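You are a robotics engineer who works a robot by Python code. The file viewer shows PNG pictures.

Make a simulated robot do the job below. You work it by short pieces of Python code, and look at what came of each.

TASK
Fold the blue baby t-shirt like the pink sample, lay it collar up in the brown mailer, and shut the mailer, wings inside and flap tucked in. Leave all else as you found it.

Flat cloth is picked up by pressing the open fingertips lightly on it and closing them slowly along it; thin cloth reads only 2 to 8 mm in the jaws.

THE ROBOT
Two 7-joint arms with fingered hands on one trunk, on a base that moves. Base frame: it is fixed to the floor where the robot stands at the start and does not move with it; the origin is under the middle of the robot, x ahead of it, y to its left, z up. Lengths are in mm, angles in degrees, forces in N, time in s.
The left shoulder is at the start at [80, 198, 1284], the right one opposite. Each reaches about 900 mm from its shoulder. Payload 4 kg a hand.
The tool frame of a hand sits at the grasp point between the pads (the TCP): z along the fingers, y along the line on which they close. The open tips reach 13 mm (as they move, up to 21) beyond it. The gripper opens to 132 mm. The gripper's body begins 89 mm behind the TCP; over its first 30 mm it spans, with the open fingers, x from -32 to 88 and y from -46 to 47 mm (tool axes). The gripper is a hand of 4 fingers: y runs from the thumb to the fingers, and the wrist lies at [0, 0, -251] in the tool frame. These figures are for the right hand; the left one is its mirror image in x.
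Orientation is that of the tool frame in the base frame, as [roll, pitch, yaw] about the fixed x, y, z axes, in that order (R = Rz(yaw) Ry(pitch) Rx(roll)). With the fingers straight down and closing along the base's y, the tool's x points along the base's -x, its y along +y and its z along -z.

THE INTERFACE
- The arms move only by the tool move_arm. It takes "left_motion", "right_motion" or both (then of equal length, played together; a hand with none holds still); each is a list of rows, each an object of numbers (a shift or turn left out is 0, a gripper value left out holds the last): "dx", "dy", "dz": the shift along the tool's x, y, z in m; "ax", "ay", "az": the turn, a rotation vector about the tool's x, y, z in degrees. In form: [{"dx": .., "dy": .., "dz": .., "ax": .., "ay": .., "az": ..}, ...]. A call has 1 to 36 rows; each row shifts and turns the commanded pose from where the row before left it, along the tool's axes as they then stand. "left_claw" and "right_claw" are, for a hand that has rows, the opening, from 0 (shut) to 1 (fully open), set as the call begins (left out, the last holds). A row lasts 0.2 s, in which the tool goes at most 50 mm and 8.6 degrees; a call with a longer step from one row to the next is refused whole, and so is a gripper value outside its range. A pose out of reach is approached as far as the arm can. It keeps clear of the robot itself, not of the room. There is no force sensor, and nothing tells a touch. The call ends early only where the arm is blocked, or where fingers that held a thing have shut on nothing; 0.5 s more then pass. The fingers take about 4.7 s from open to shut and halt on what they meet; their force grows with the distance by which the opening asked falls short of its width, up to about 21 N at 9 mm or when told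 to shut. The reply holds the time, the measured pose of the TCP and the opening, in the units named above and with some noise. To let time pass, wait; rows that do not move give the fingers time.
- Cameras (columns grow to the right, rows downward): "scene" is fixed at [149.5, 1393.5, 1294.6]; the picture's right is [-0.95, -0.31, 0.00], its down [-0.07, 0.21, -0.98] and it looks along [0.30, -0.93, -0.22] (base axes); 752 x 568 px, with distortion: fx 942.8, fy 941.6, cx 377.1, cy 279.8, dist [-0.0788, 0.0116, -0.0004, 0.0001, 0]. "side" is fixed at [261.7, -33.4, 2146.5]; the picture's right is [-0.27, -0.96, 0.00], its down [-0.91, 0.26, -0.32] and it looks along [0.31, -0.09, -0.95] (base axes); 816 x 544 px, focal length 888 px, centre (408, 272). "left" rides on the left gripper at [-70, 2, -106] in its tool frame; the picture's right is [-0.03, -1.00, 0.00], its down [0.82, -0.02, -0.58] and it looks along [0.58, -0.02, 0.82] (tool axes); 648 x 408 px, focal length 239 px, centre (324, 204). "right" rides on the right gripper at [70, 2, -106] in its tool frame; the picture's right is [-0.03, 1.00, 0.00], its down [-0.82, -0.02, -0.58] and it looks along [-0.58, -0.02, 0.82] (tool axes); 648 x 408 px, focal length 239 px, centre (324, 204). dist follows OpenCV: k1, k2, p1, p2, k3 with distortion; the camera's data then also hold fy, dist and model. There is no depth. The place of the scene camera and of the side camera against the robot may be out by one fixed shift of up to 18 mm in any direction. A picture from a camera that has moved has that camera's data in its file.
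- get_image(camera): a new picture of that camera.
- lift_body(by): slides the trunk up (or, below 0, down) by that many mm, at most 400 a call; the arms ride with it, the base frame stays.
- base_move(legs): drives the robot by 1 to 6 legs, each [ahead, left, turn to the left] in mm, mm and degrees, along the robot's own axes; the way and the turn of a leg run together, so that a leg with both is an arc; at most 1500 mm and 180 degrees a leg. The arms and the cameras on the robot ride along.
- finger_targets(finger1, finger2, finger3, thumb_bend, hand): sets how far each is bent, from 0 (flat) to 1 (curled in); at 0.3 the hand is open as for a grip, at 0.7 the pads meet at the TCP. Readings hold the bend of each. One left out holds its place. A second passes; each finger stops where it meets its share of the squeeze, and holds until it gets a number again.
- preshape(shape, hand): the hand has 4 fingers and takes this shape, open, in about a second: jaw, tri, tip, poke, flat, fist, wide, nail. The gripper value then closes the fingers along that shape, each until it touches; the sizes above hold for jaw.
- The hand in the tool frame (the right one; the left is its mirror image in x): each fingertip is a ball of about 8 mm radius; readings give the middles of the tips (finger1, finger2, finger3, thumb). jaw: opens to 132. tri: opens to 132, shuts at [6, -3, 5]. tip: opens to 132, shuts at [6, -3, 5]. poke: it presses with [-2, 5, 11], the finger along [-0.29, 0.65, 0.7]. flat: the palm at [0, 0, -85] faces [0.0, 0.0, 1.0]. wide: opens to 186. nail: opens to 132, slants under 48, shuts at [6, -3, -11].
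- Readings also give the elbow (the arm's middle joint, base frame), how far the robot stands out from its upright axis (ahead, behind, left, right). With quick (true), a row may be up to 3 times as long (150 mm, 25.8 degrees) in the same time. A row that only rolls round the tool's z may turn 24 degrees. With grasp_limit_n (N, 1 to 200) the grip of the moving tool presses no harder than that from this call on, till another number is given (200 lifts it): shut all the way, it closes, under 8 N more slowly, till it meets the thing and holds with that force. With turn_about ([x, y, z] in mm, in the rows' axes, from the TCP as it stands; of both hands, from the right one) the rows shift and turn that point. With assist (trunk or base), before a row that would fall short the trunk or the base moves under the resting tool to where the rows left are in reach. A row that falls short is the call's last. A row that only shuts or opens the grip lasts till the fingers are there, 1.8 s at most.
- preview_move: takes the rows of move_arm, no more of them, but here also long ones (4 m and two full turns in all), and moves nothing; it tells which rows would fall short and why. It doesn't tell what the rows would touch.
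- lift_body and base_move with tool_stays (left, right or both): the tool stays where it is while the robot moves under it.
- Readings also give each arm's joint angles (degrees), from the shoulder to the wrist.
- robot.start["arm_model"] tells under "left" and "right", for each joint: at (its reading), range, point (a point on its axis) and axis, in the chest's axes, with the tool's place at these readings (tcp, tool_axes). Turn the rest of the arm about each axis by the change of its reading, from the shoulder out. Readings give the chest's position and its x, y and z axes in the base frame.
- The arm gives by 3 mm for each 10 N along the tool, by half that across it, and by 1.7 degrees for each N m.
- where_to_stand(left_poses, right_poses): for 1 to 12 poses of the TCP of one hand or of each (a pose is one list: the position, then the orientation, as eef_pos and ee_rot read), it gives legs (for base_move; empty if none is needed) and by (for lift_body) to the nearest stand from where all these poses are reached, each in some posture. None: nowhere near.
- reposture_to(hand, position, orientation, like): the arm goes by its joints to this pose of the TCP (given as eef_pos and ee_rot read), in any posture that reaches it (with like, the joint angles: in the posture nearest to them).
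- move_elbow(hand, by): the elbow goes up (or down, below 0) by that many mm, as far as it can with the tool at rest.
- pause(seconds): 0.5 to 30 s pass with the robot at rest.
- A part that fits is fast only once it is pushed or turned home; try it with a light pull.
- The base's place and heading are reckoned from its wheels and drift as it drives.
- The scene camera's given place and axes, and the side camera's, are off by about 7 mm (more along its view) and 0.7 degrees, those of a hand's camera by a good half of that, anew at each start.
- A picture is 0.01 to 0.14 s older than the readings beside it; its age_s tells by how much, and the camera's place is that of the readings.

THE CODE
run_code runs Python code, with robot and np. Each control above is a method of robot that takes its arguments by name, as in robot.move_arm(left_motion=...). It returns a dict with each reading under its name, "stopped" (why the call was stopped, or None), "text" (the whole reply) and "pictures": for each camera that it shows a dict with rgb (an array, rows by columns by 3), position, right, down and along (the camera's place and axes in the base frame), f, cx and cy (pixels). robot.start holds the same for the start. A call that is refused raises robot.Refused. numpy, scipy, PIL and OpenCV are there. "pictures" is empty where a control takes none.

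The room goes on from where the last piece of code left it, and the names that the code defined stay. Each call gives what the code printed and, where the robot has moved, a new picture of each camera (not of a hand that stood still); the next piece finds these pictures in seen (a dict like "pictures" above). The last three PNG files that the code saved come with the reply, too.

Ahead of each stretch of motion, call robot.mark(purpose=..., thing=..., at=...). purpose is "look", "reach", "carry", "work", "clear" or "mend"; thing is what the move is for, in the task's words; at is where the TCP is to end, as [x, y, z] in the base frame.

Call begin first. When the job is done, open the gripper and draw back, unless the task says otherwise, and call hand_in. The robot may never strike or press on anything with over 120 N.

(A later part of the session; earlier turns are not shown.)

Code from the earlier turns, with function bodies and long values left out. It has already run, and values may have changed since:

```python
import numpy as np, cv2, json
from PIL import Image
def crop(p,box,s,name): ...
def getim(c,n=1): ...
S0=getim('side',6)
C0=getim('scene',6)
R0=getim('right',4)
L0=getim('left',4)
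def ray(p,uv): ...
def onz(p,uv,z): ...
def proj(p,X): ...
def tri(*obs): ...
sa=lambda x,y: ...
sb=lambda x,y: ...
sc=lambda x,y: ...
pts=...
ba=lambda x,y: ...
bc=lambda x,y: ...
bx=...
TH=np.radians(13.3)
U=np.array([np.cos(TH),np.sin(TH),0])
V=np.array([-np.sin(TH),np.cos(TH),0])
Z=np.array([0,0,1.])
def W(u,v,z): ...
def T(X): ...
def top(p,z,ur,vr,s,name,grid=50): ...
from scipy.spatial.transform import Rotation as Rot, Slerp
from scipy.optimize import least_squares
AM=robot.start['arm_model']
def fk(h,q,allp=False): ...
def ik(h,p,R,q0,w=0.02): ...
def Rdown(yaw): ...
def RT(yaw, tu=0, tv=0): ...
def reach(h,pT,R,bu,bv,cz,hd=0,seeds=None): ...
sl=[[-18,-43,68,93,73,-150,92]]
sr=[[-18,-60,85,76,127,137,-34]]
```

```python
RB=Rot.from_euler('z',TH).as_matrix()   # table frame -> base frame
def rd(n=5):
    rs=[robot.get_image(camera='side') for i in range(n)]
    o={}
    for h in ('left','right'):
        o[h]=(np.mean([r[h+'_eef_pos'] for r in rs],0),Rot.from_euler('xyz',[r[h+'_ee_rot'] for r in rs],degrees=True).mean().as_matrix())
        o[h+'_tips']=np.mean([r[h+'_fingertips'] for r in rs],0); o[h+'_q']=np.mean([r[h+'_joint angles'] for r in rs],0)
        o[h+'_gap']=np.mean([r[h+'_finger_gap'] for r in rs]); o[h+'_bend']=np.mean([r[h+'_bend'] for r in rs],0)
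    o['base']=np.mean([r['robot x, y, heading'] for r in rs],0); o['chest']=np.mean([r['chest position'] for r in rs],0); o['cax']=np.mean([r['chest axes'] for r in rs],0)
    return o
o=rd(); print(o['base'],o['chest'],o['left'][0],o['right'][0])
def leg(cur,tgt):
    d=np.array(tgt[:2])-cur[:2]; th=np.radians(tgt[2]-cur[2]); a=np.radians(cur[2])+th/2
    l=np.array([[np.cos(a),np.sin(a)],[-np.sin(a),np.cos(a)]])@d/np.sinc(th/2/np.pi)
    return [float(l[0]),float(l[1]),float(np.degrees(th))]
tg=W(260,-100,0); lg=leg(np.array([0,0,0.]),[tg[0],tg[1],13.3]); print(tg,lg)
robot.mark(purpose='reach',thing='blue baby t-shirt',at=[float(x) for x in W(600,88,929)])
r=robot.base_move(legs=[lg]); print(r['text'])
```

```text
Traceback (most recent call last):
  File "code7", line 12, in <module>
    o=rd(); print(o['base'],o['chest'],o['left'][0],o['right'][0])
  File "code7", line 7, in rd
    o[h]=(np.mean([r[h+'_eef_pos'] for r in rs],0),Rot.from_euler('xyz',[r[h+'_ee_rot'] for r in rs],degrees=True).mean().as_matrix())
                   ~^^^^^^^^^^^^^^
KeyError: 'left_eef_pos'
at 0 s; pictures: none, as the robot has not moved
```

```python
r=robot.get_image(camera='left'); print({k:v for k,v in r.items() if k!='pictures'}); print([m for m in dir(robot) if not m.startswith('_')])
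def leg(cur,tgt):
    d=np.array(tgt[:2])-cur[:2]; th=np.radians(tgt[2]-cur[2]); a=np.radians(cur[2])+th/2
    l=np.array([[np.cos(a),np.sin(a)],[-np.sin(a),np.cos(a)]])@d/np.sinc(th/2/np.pi)
    return [float(l[0]),float(l[1]),float(np.degrees(th))]
tg=W(260,-100,0); lg=leg(np.array([0,0,0.]),[tg[0],tg[1],13.3]); print(tg,lg)
robot.mark(purpose='reach',thing='blue baby t-shirt',at=[float(x) for x in W(600,88,929)])
r=robot.base_move(legs=[lg]); print(r['text']); LAST=r
```

```text
{'stopped': None, 'text': 'taken', 'taken': ''}
['Refused', 'start']
[276.  -37.5   0. ] [270.437907906664, -69.37382199490334, 13.3]
clock: 2.5
left_eef_pos: [557.9, 223.9, 928.5]
left_ee_rot: [179.9, -0.1, -166.5]
left_finger_gap: 132.0
left_shape: jaw
left_bend: [0.3, 0.3, 0.3, 0.3]
left_fingertips: [[-17.9, 73.2, 4.9], [17.4, 73.4, 5.0], [17.3, -73.7, 5.2], [-18.2, -73.9, 4.8]]
left_joint angles: [-2.1, -62.2, 93.3, 84.7, 66.9, -156.1, 159.0]
left_elbow: [271.0, 166.0, 1080.0]
right_eef_pos: [659.6, -41.1, 943.7]
right_ee_rot: [-180.0, -0.1, -166.4]
right_finger_gap: 132.0
right_shape: jaw
right_bend: [0.3, 0.3, 0.3, 0.3]
right_fingertips: [[17.6, 73.5, 5.7], [-17.4, 73.9, 4.9], [-18.5, -74.0, 5.7], [17.6, -73.6, 5.3]]
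right_joint angles: [-19.4, -46.6, 95.3, 69.4, 105.8, 163.9, 35.2]
right_elbow: [418.0, -197.0, 1084.0]
trunk travel left (down, up): [-693.0, 147.0]
robot x, y, heading: [270.7, -37.3, 13.7]
stands out: [440.0, 280.0, 280.0, 310.0]
chest position: [272.7, -38.5, 1283.4]
chest axes: [[0.9722, 0.2341, -0.0021], [-0.2341, 0.9722, 0.0002], [0.002, 0.0003, 1.0]]
at 3 s; pictures: scene, right, left, side
```

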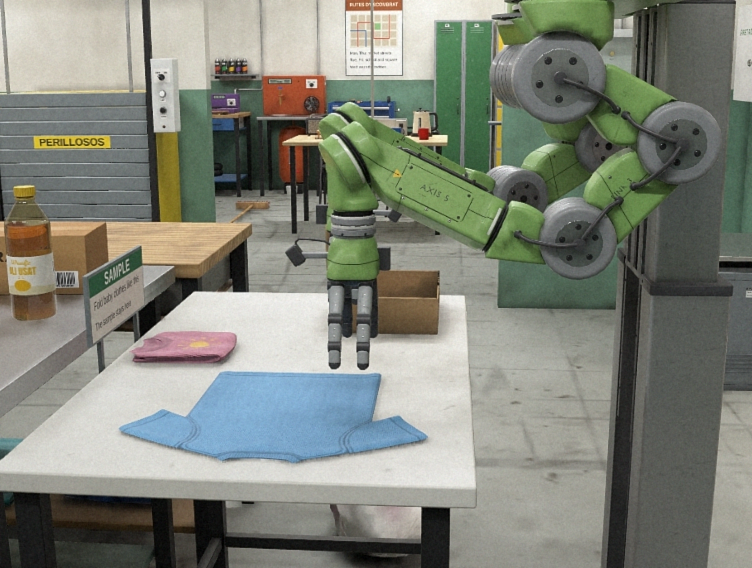

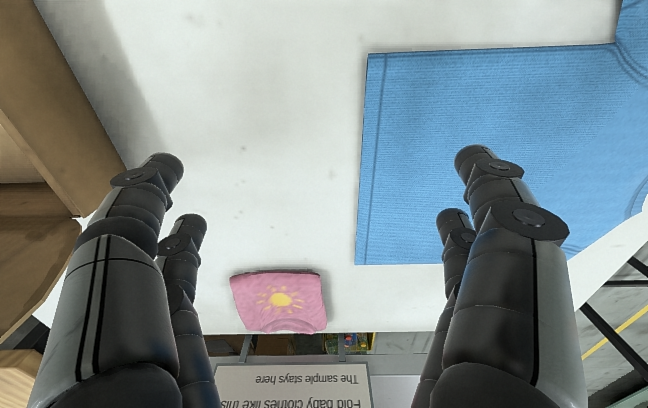

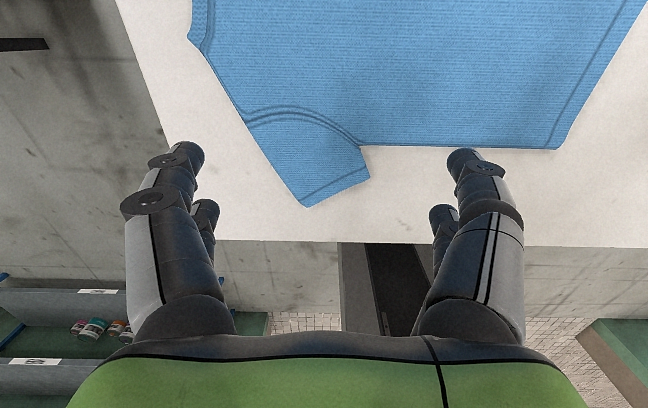

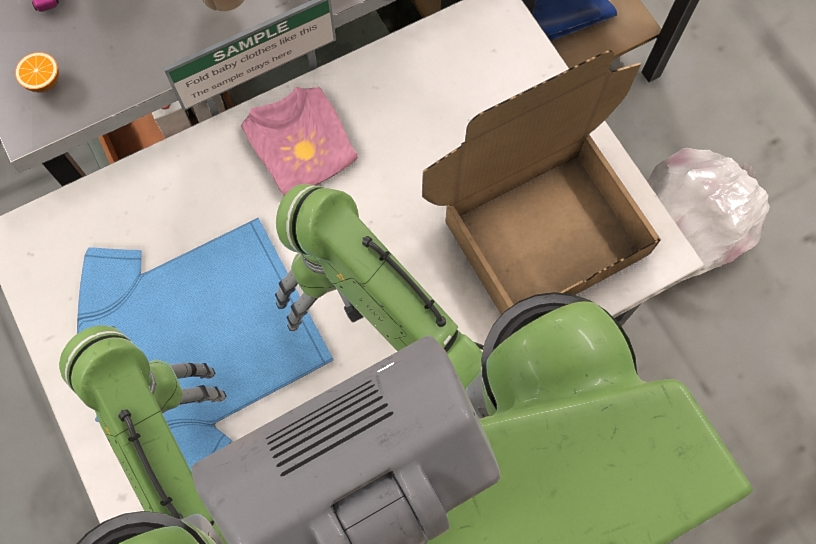

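```python
L1=getim('left',4); R1=getim('right',4); S1=getim('side',4); C1=getim('scene',4)
top(L1,803,(450,800),(-200,260),2.5,'a.png')
top(R1,803,(500,950),(-450,200),2,'b.png')
for k,a,b in [('hemnear',(558,149),(368.5,53.5)),('pitnear',(361,145),(615,43))]:
    X,e=tri((L1,a),(R1,b)); print(k,T(X),e,T(onz(L1,a,803)),T(onz(R1,b,803)))
print('hemfar',T(onz(R1,(355.5,264),803)),'sl_hi',T(onz(L1,(306,208),803)),'sl_lo',T(onz(L1,(370,178),803)),'col',T(onz(L1,(188,38),803)))
def tipsW(r,h):
    p=np.array(r[h+'_eef_pos']); R=Rot.from_euler('xyz',r[h+'_ee_rot'],degrees=True).as_matrix()
    return p+np.array(r[h+'_fingertips'])@R.T
def overlay(p,Xs,box,s,name):
    im=Image.fromarray(p['rgb']).crop(box); im=np.array(im.resize((im.width*s,im.height*s),Image.LANCZOS))
    for q in proj(p,Xs): cv2.circle(im,(int((q[0]-box[0])*s),int((q[1]-box[1])*s)),3,(255,0,0),-1)
    if name: Image.fromarray(im).save(name)
    return im
Xs=np.r_[tipsW(LAST,'left'),tipsW(LAST,'right')]
a=overlay(C1,Xs,(300,290,400,390),6,None); b=overlay(S1,Xs,(150,270,350,420),4,None)
Image.fromarray(np.hstack([a,b])).save('c.png')
```

```text
hemnear [ 575.9 -151.4  802.2] [1.0, 1.0] [ 575.3 -150.3  803. ] [ 576.8 -151.9  803. ]
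pitnear [574.4  52.7 807.9] [1.4, 1.4] [573.8  51.4 803. ] [573.4  58.5 803. ]
hemfar [ 850.5 -147.9  803. ] sl_hi [492.9 108.4 803. ] sl_lo [536.2  37.  803. ] col [658.8 199.9 803. ]
at 3 s; pictures: a.png, b.png, c.png
```

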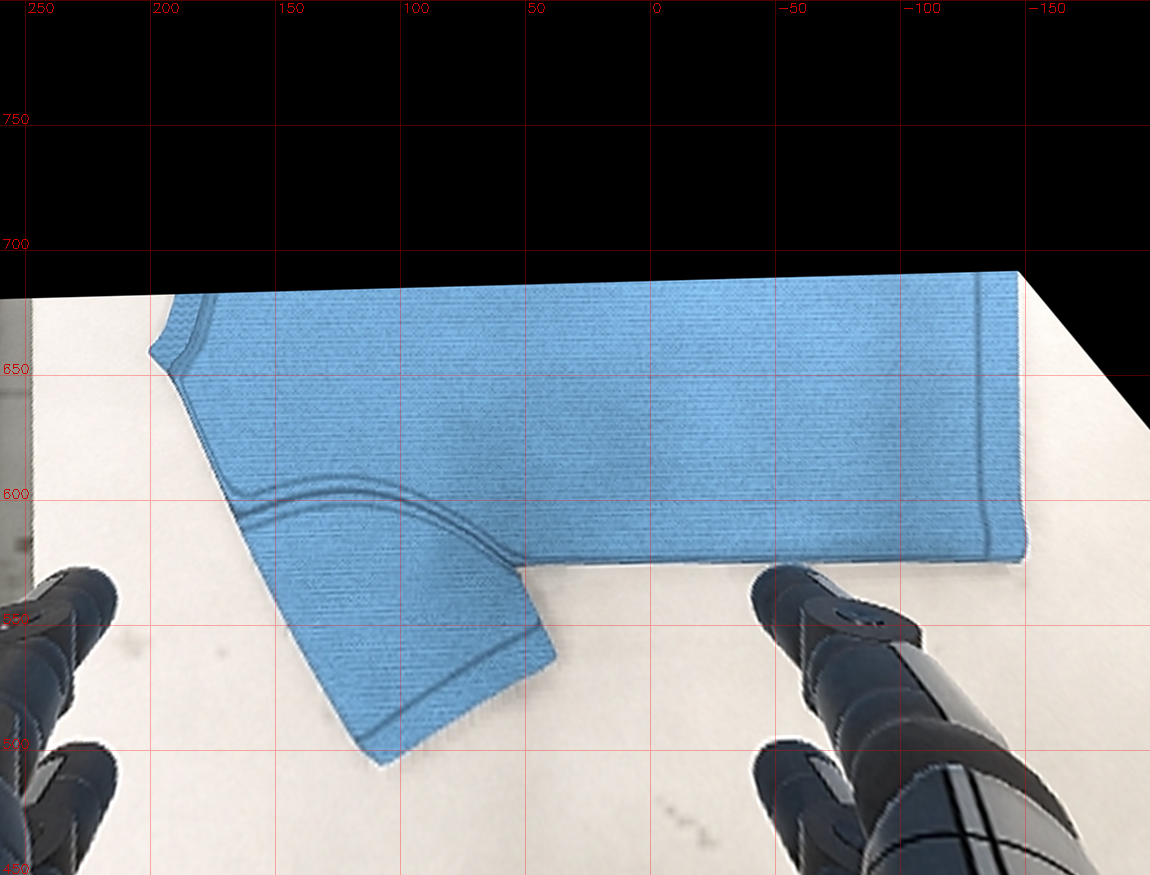

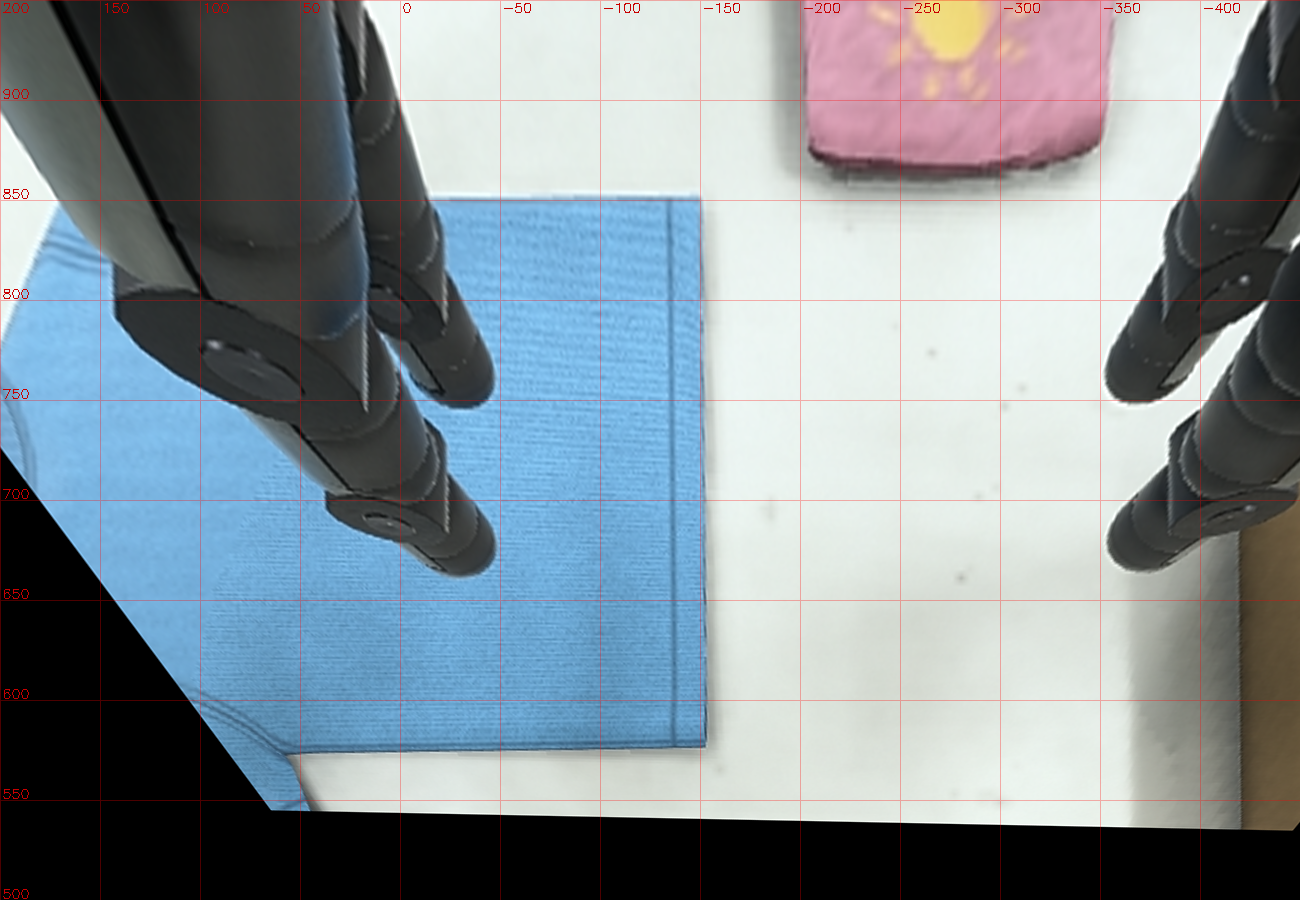

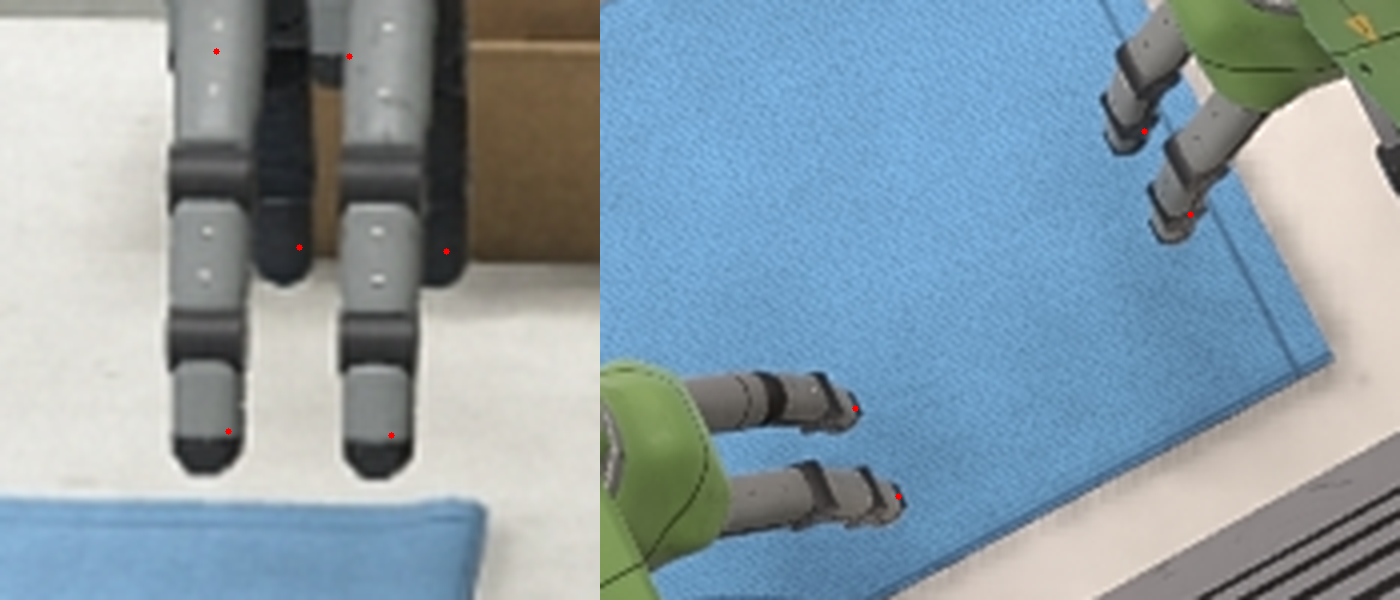

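```python
from scipy.interpolate import CubicSpline, PchipInterpolator
OFF=W(-3,-7,0)
def fixed(c,n=3):
    p=getim(c,n); p['position']=np.array(p['position'])+OFF; return p
def meas(r,h): return T(r[h+'_eef_pos']), RB.T@Rot.from_euler('xyz',r[h+'_ee_rot'],degrees=True).as_matrix()
CMD={h:meas(LAST,h) for h in ('left','right')}
def rows_of(h,poses,start=None):
    p,R=start or CMD[h]; rows=[]
    for p1,R1 in poses:
        d=R.T@(np.array(p1,float)-p)/1000; a=np.degrees(Rot.from_matrix(R.T@R1).as_rotvec())
        rows.append(dict(dx=float(d[0]),dy=float(d[1]),dz=float(d[2]),ax=float(a[0]),ay=float(a[1]),az=float(a[2]))); p,R=np.array(p1,float),R1
    return rows
def ease(n,k=1.0):
    t=np.arange(1,n+1)/n; return (1-k)*t+k*(3*t*t-2*t**3)
def path(h,wps,n,k=0.7,start=None,ts=None):
    """smooth path through waypoints [(p,R),..] from the commanded pose"""
    pts=[start or CMD[h]]+[(np.array(p,float),R) for p,R in wps]
    P=np.array([p for p,_ in pts]); Rs=Rot.from_matrix([R for _,R in pts])
    if ts is None:
        d=np.linalg.norm(np.diff(P,axis=0),axis=1)+2.0*np.degrees((Rs[:-1].inv()*Rs[1:]).magnitude())+1e-3
        s=np.r_[0,np.cumsum(d)]/d.sum()
    else: s=np.r_[0,ts]
    s[-1]=1.0
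    f=PchipInterpolator(s,P); g=Slerp(s,Rs); t=np.clip(ease(n,k),0,1)
    return [(f(x),g(x).as_matrix()) for x in t]
def status(r=None):
    r=r or LAST
    for h in ('left','right'):
        p,R=meas(r,h); e=np.degrees(Rot.from_matrix(R@CMD[h][1].T).as_rotvec())
        print(h,'at',p,'err',p-CMD[h][0],'rot err',e,'gap',r[h+'_finger_gap'],'bend',r[h+'_bend'],'q',r[h+'_joint angles']); print('   tips',r[h+'_fingertips'])
    print('stopped:',r['stopped'],'clock',r['clock'],'chest',T(r['chest position']))
def go(left=None,right=None,lc=None,rc=None,quiet=False,**kw):
    global LAST
    a=dict(kw)
    if left is not None: a['left_motion']=rows_of('left',left)
    if right is not None: a['right_motion']=rows_of('right',right)
    if lc is not None: a['left_claw']=float(lc)
    if rc is not None: a['right_claw']=float(rc)
    r=robot.move_arm(**a); LAST=r
    if left is not None: CMD['left']=(np.array(left[-1][0],float),left[-1][1])
    if right is not None: CMD['right']=(np.array(right[-1][0],float),right[-1][1])
    extra=[l for l in r['text'].split('\n') if not l.startswith(('left_','right_','clock','trunk travel','robot x','stands out','chest'))]
    if extra: print('NOTE',extra)
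    if not quiet: status()
    return r
def prev(left=None,right=None):
    a={}
    if left is not None: a['left_motion']=rows_of('left',left)
    if right is not None: a['right_motion']=rows_of('right',right)
    t=robot.preview_move(**a)['text']; print('preview:',t); return t
def mark(purpose,thing,pT): robot.mark(purpose=purpose,thing=thing,at=[float(x) for x in W(*pT)])
nin=np.array([0.856,0.517,0])
pl=np.array([508.5,85.3,838])+24*nin; pr=np.array([575.5+24,-123,838])
l=path('left',[(pl,RT(-58.9))],18); r_=path('right',[(pr,RT(90))],18)
prev(l,r_)
mark('reach','blue baby t-shirt',pl)
go(l,r_,32/132,32/132);
```

```text
preview: every row is in reach
left fingertips at the last pose, as now bent (base frame): [[556.0, 256.0, 834.0], [531.0, 281.0, 834.0], [425.0, 178.0, 833.0], [450.0, 152.0, 833.0]]
right fingertips at the last pose, as now bent (base frame): [[542.0, -16.0, 834.0], [534.0, 19.0, 834.0], [678.0, 53.0, 834.0], [686.0, 18.0, 834.0]]
NOTE ["left joints allow a turn about the tool's z of: [270.0, -90.0]", "right joints allow a turn about the tool's z of: [210.0, -160.0]"]
left at [527.5  98.6 838.7] err [-1.5  0.9  0.7] rot err [-0.  -0.1 -0.2] gap 32.3 bend [0.61, 0.61, 0.61, 0.6] q [0.0, -49.9, 46.9, 116.3, 61.3, -149.3, 92.0]
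   tips [[-18.2, 23.4, 4.7], [18.0, 23.0, 4.4], [18.5, -22.9, 4.9], [-17.6, -24.0, 5.2]]
right at [ 598.1 -122.2  838.4] err [-1.4  0.8  0.4] rot err [-0.1 -0.1  0. ] gap 33.3 bend [0.61, 0.61, 0.61, 0.6] q [-33.5, -44.9, 81.8, 67.6, 131.7, 131.8, -14.5]
   tips [[18.0, 22.8, 5.2], [-18.3, 22.4, 5.5], [-18.4, -22.9, 4.8], [17.2, -23.1, 5.3]]
stopped: None clock 6.6 chest [ 254.6  -99.7 1280.2]
at 7 s; pictures: scene, right, left, side
```

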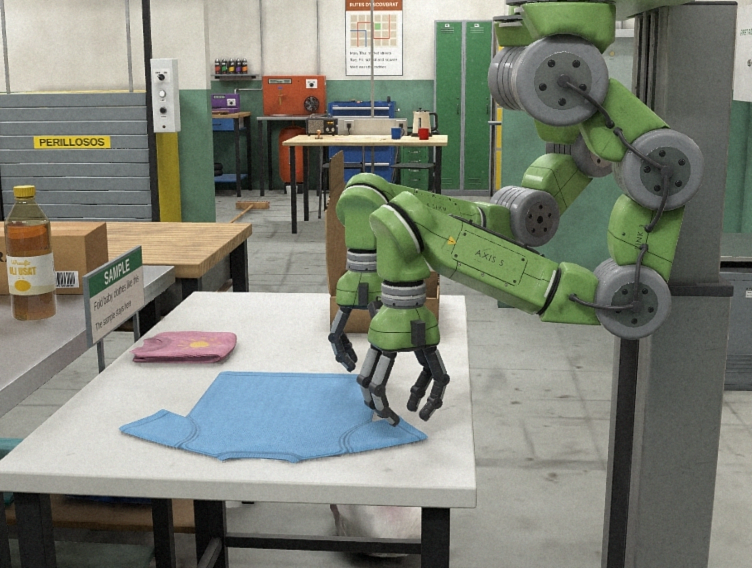

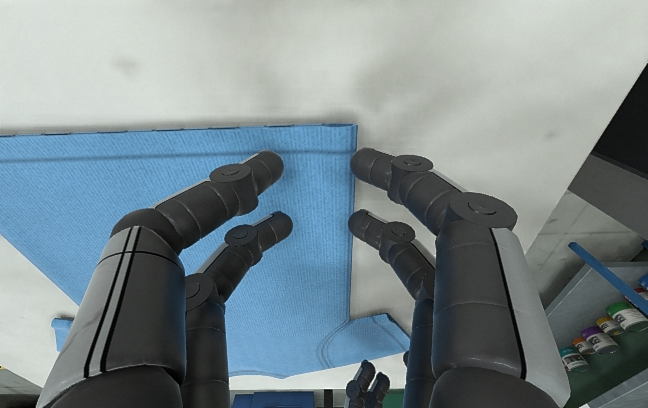

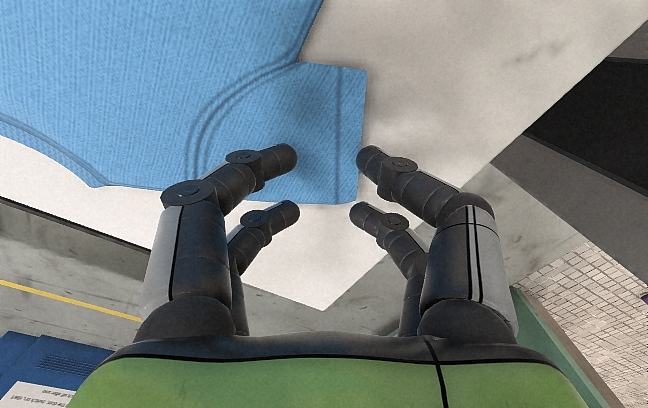

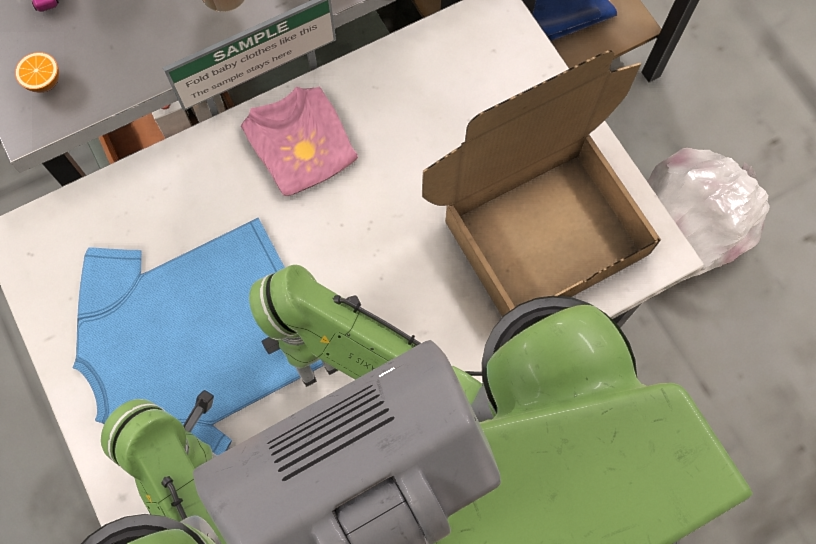

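```python
L2=getim('left',3); R2=getim('right',3)
def topt(p,z,ur,vr,s,name,grid=20,pts=None):
    im=top(p,z,ur,vr,s,name,grid)
    if pts is not None:
        for X in pts: cv2.circle(im,(int((vr[1]-X[1])*s),int((ur[1]-X[0])*s)),int(8*s),(255,255,0),1)
        Image.fromarray(im).save(name)
    return im
def tipsT(h,r=None): return np.array([T(x) for x in tipsW(r or LAST,h)])
a=topt(L2,803,(470,620),(10,170),4,'a.png',20,tipsT('left'))
b=topt(R2,803,(530,680),(-190,-30),4,'b.png',20,tipsT('right'))
Image.fromarray(np.hstack([a,b])).save('a.png')
print(T(tri((R1,(368.5,53.5)),(R2,(357,124)))[0]), T(tri((L1,(370,178)),(L2,(366.5,70)))[0]),T(tri((L1,(361,145)),(L2,(297,62)))[0]))
a=overlay(L2,tipsW(LAST,'left'),(220,110,440,260),3,None); b=overlay(R2,tipsW(LAST,'right'),(220,110,440,260),3,None)
Image.fromarray(np.hstack([a,b])).save('b.png')
```

```text
[ 577.8 -150.8  804.3] [539.9  39.4 810.6] [572.1  53.9 803.1]
at 7 s; pictures: a.png, b.png
```

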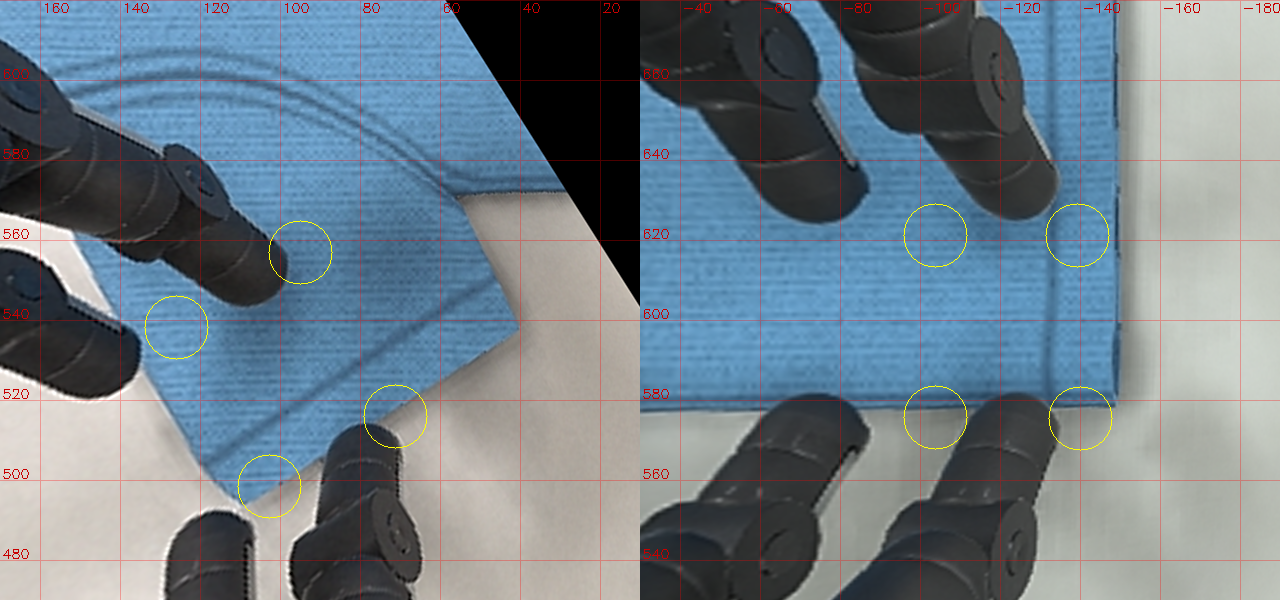

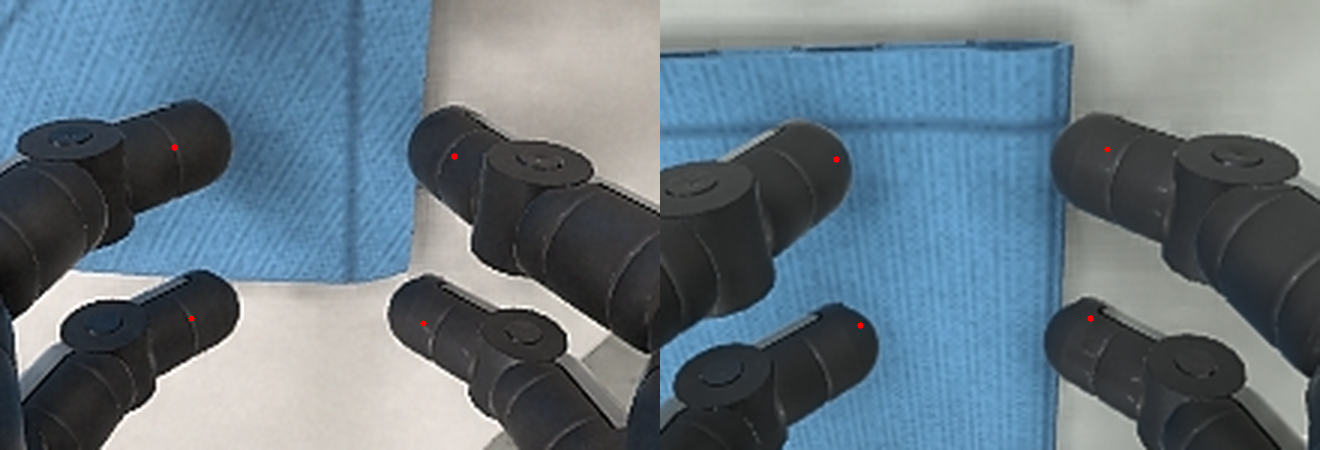

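```python
CAMT={'left':dict(position=np.array([-70,2,-106.]),right=None),'right':None}
def camtool(p,r,h):
    P=np.array(r[h+'_eef_pos']); R=Rot.from_euler('xyz',r[h+'_ee_rot'],degrees=True).as_matrix()
    q=dict(p); q['position']=R.T@(p['position']-P)
    for k in('right','down','along'): q[k]=R.T@p[k]
    return q
def circ(p,Xs,box,s):
    im=Image.fromarray(p['rgb']).crop(box); im=np.array(im.resize((im.width*s,im.height*s),Image.LANCZOS))
    im=(255*(im/255.)**0.6).astype(np.uint8)
    for X in Xs:
        d=X-p['position']; L=np.linalg.norm(d); d/=L; a=np.cross(d,[1,0,0]); a/=np.linalg.norm(a); b=np.cross(d,a)
        c=np.array([X+8*(np.cos(t)*a+np.sin(t)*b) for t in np.linspace(0,2*np.pi,40)])
        q=(proj(p,c)-box[:2])*s; cv2.polylines(im,[q.astype(np.int32)],True,(255,0,0),1)
    return im
def sh(p,d):
    q=dict(p); q['position']=p['position']+d[0]*p['right']+d[1]*p['down']+d[2]*p['along']; return q
tp=lambda y:np.array([[18,y,5],[-18,y,5],[-18,-y,5],[18,-y,5.]])
HC={'left':[-1.2,0.9,0],'right':[3.0,-2.6,0]}
def calview():
    rows=[]
    for h,p0,p2 in(('left',L0,L2),('right',R0,R2)):
        c=sh(camtool(p0,robot.start,h),HC[h]); rows.append(circ(c,tp(73.7),(140,130,520,250),3))
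        c['rgb']=p2['rgb']; rows.append(circ(c,tp(23.2),(140,130,520,250),3))
    Image.fromarray(np.vstack(rows)).save('a.png')
calview()
```

```text
at 7 s; pictures: a.png
```

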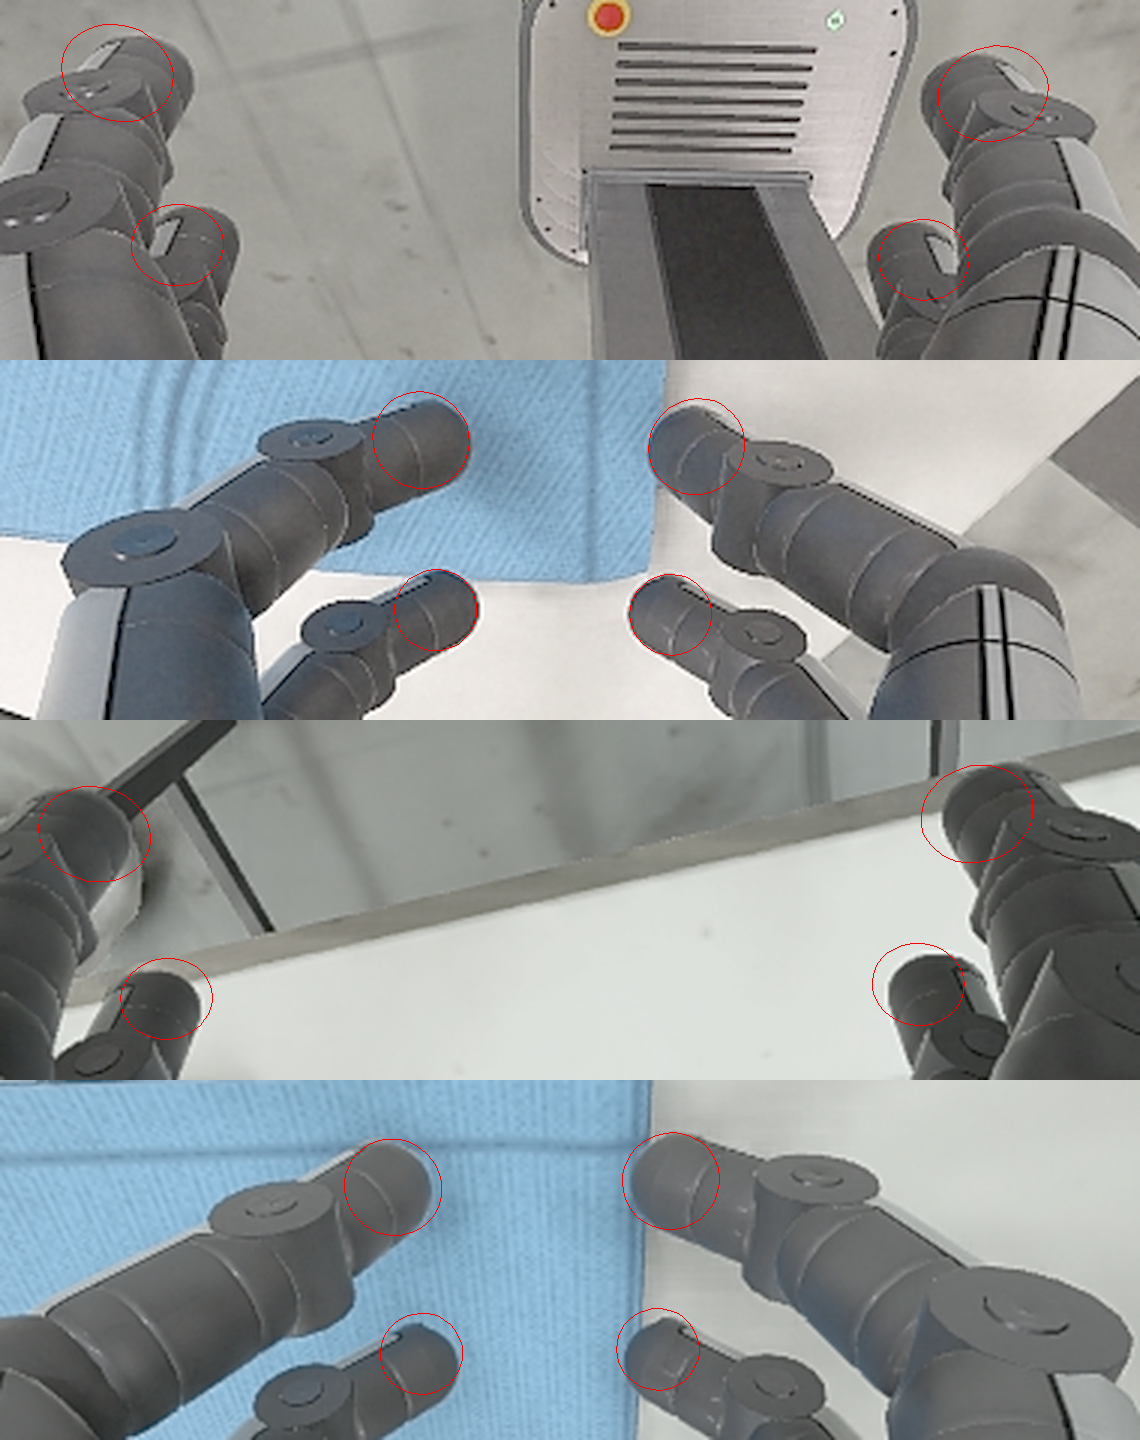

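```python
HC={'left':[-1.2,0.2,-4.5],'right':[3.0,-2.2,4.7]}
calview()
def hand(h,n=3): return sh(getim(h,n),HC[h])
l1,l2,r1,r2=sh(L1,HC['left']),sh(L2,HC['left']),sh(R1,HC['right']),sh(R2,HC['right'])
for nm,obs in [('hem',((r1,(368.5,53.5)),(r2,(357,124)),(l1,(558,149)))),('sl_lo',((l1,(370,178)),(l2,(366.5,70)))),('pit',((l1,(361,145)),(l2,(297,62)),(r1,(615,43))))]:
    X,e=tri(*obs); print(nm,T(X),e)
for z in (800,803,806):
    print(z,'hemfar',T(onz(r1,(355.5,264),z)),'hemnear',T(onz(r1,(368.5,53.5),z)),T(onz(l1,(558,149),z)),'sl_hi',T(onz(l1,(306,208),z)),'col',T(onz(l1,(188,38),z)))
a=topt(l2,803,(470,620),(10,170),4,'b.png',20,tipsT('left'))
b=topt(r2,803,(530,680),(-190,-30),4,'b.png',20,tipsT('right'))
Image.fromarray(np.hstack([a,b])).save('b.png')
```

```text
hem [ 577.1 -150.3  805.6] [0.4, 0.5, 0.2]
sl_lo [540.9  38.9 810.7] [0.3, 0.3]
pit [574.1  53.8 805.1] [2.0, 1.8, 0.3]
800 hemfar [ 849.  -145.3  800. ] hemnear [ 577.7 -149.2  800. ] [ 575.1 -156.1  800. ] sl_hi [490.3 110.1 800. ] col [661.  204.3 800. ]
803 hemfar [ 845.5 -145.8  803. ] hemnear [ 577.5 -149.7  803. ] [ 576.2 -152.9  803. ] sl_hi [492.5 109.9 803. ] col [661.1 202.9 803. ]
806 hemfar [ 842.  -146.3  806. ] hemnear [ 577.4 -150.1  806. ] [ 577.4 -149.8  806. ] sl_hi [494.7 109.7 806. ] col [661.2 201.5 806. ]
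at 7 s; pictures: a.png, b.png
```

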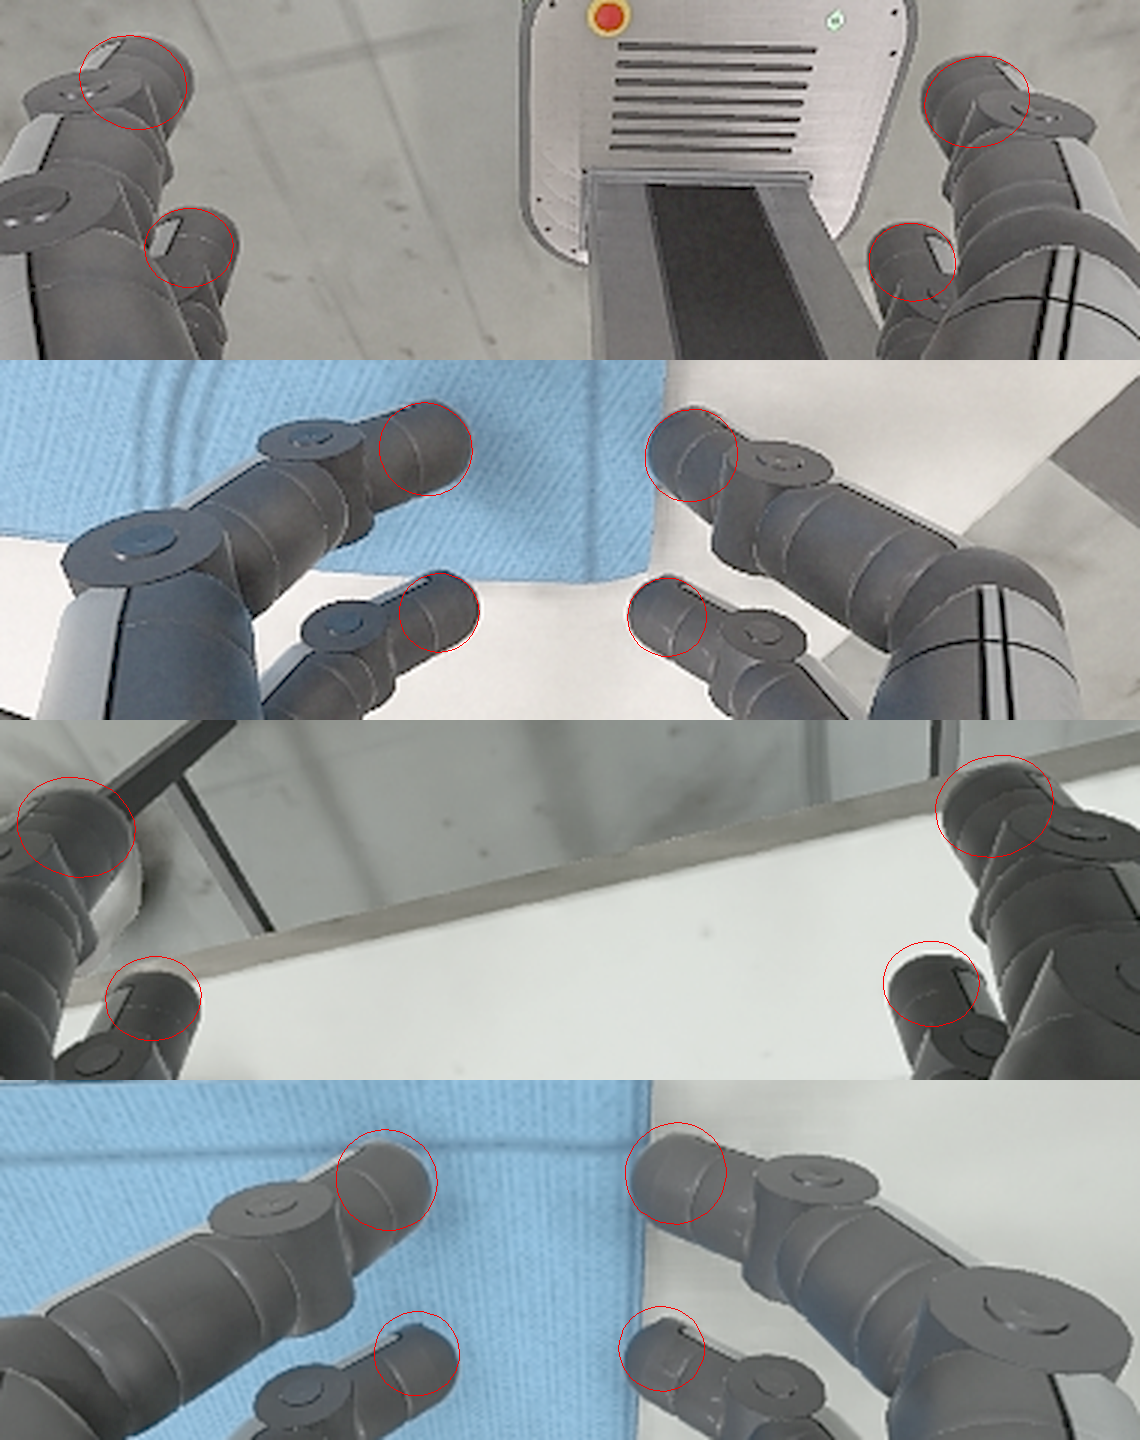

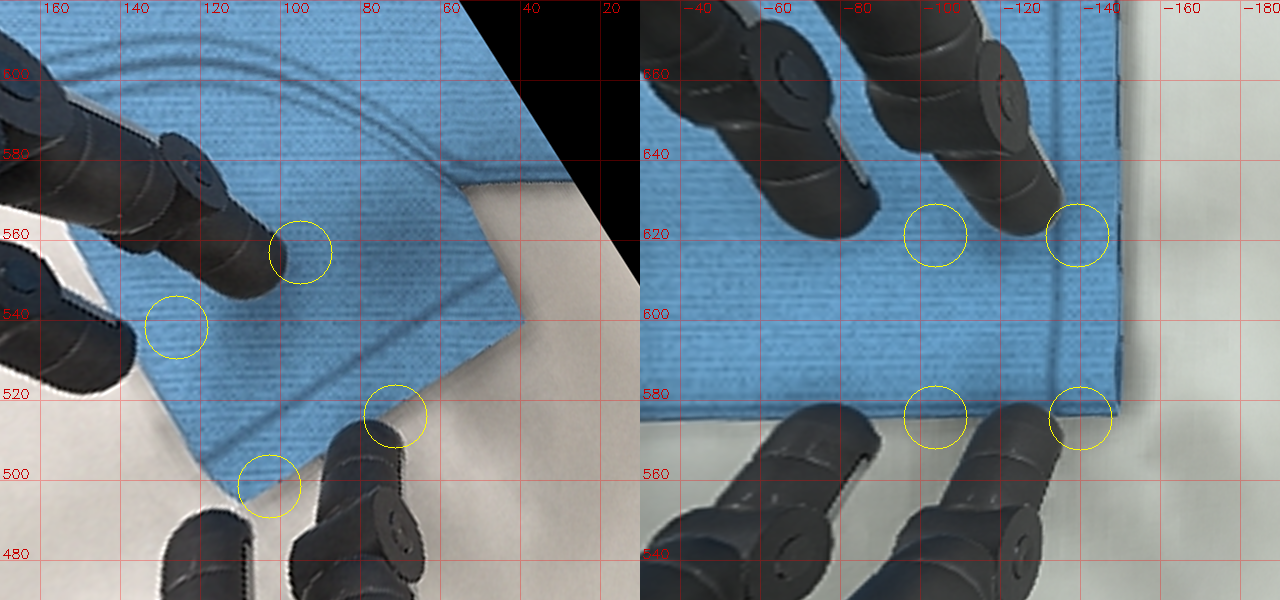

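```python
HC['right']=[3.0,-3.8,4.7]
pl=CMD['left'][0]+2*nin+np.array([1,-2,0]); pl[2]=814; pr=CMD['right'][0]+[2,0,0]; pr[2]=814
mark('reach','blue baby t-shirt',pl)
go(path('left',[(pl,RT(-58.9))],4,1),path('right',[(pr,RT(90))],4,1));
```

```text
NOTE ["left joints allow a turn about the tool's z of: [270.0, -90.0]", "right joints allow a turn about the tool's z of: [210.0, -160.0]"]
left at [530.4  97.5 815.6] err [-1.4  0.8  1.6] rot err [-0.  -0.1 -0.1] gap 32.7 bend [0.61, 0.61, 0.61, 0.6] q [-0.3, -46.2, 40.8, 116.0, 56.4, -143.1, 87.3]
   tips [[-18.2, 23.4, 4.7], [18.0, 23.0, 4.4], [17.6, -24.2, 5.1], [-17.6, -24.0, 5.2]]
right at [ 600.2 -122.3  815.2] err [-1.3  0.7  1.2] rot err [-0.1 -0.2 -0.1] gap 33.3 bend [0.61, 0.61, 0.61, 0.6] q [-33.2, -42.5, 77.0, 67.4, 134.5, 127.5, -11.9]
   tips [[18.0, 22.8, 5.2], [-18.3, 22.4, 5.5], [-18.4, -22.9, 4.8], [17.2, -23.1, 5.3]]
stopped: None clock 7.8 chest [ 253.8 -100.2 1280.2]
at 8 s; pictures: scene, right, left, side
```

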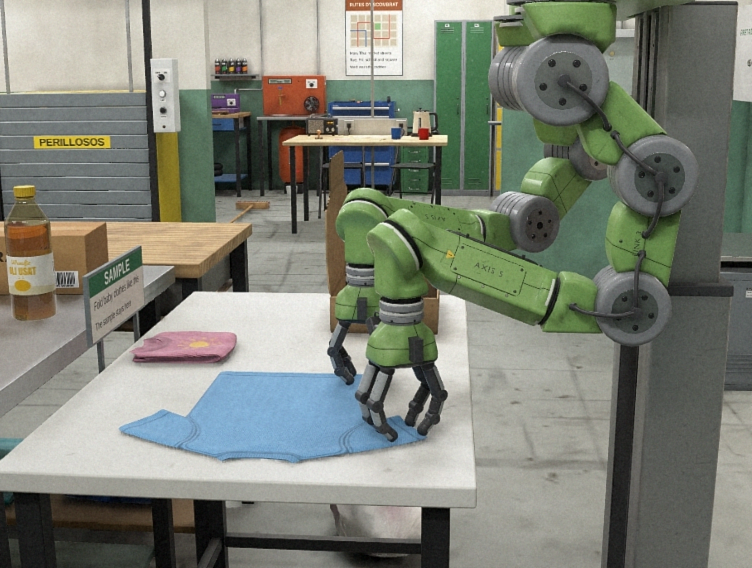

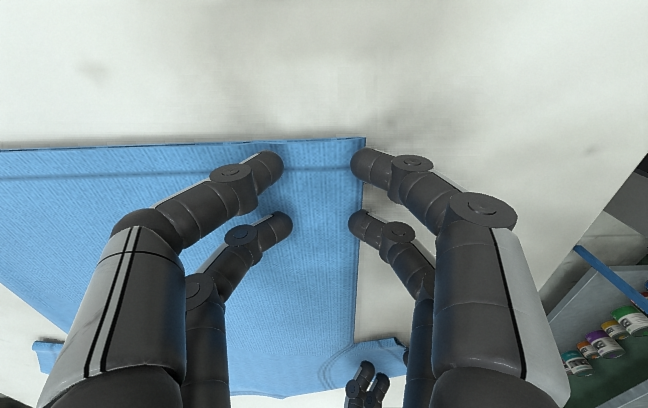

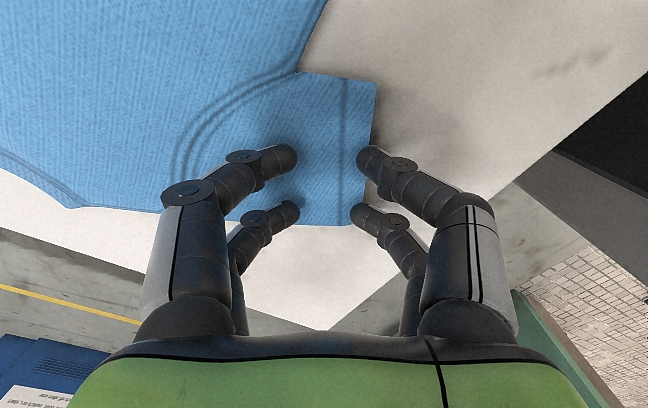

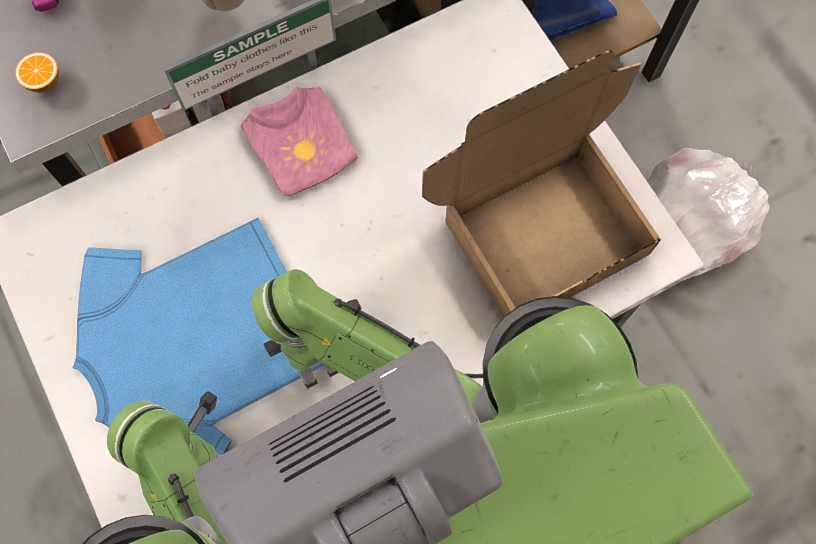

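```python
pl=CMD['left'][0]+13*nin+[0,0,-0.7]; pr=CMD['right'][0]+[13,0,-0.7]
mark('work','blue baby t-shirt',pl)
l=path('left',[(pl,RT(-58.9))],6,0); r_=path('right',[(pr,RT(90))],6,0)
go(l+[l[-1]]*2,r_+[r_[-1]]*2,0,0);
def handview(name='a.png',box=(200,90,460,290),s=3):
    ims=[np.array(Image.fromarray(getim(h,2)['rgb']).crop(box).resize(((box[2]-box[0])*s,(box[3]-box[1])*s),Image.LANCZOS)) for h in('left','right')]
    Image.fromarray(np.hstack(ims)).save(name)
handview(); crop(getim('scene',3),(290,330,460,470),7,'b.png')
```

```text
NOTE ["left joints allow a turn about the tool's z of: [270.0, -100.0]", "right joints allow a turn about the tool's z of: [210.0, -160.0]"]
left at [542.  103.9 816.4] err [-0.8  0.4  3.1] rot err [ 0.1 -0.2 -0.1] gap 0.0 bend [0.69, 0.7, 0.69, 0.7] q [1.3, -44.4, 41.9, 113.7, 57.1, -144.3, 86.6]
   tips [[-18.6, 8.9, 5.9], [18.3, 6.8, 5.3], [18.6, -8.5, 5.9], [-18.6, -6.8, 6.3]]
right at [ 613.4 -122.3  816.6] err [-1.1  0.7  3.3] rot err [-0.  -0.2  0. ] gap 0.0 bend [0.69, 0.69, 0.69, 0.7] q [-31.9, -39.7, 76.8, 65.1, 134.4, 127.6, -13.3]
   tips [[18.3, 8.6, 6.2], [-18.0, 7.9, 7.4], [-18.9, -8.4, 6.2], [18.8, -8.1, 5.8]]
stopped: None clock 9.9 chest [ 253.6 -100.1 1280.1]
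at 10 s; pictures: scene, right, left, side, a.png, b.png
```

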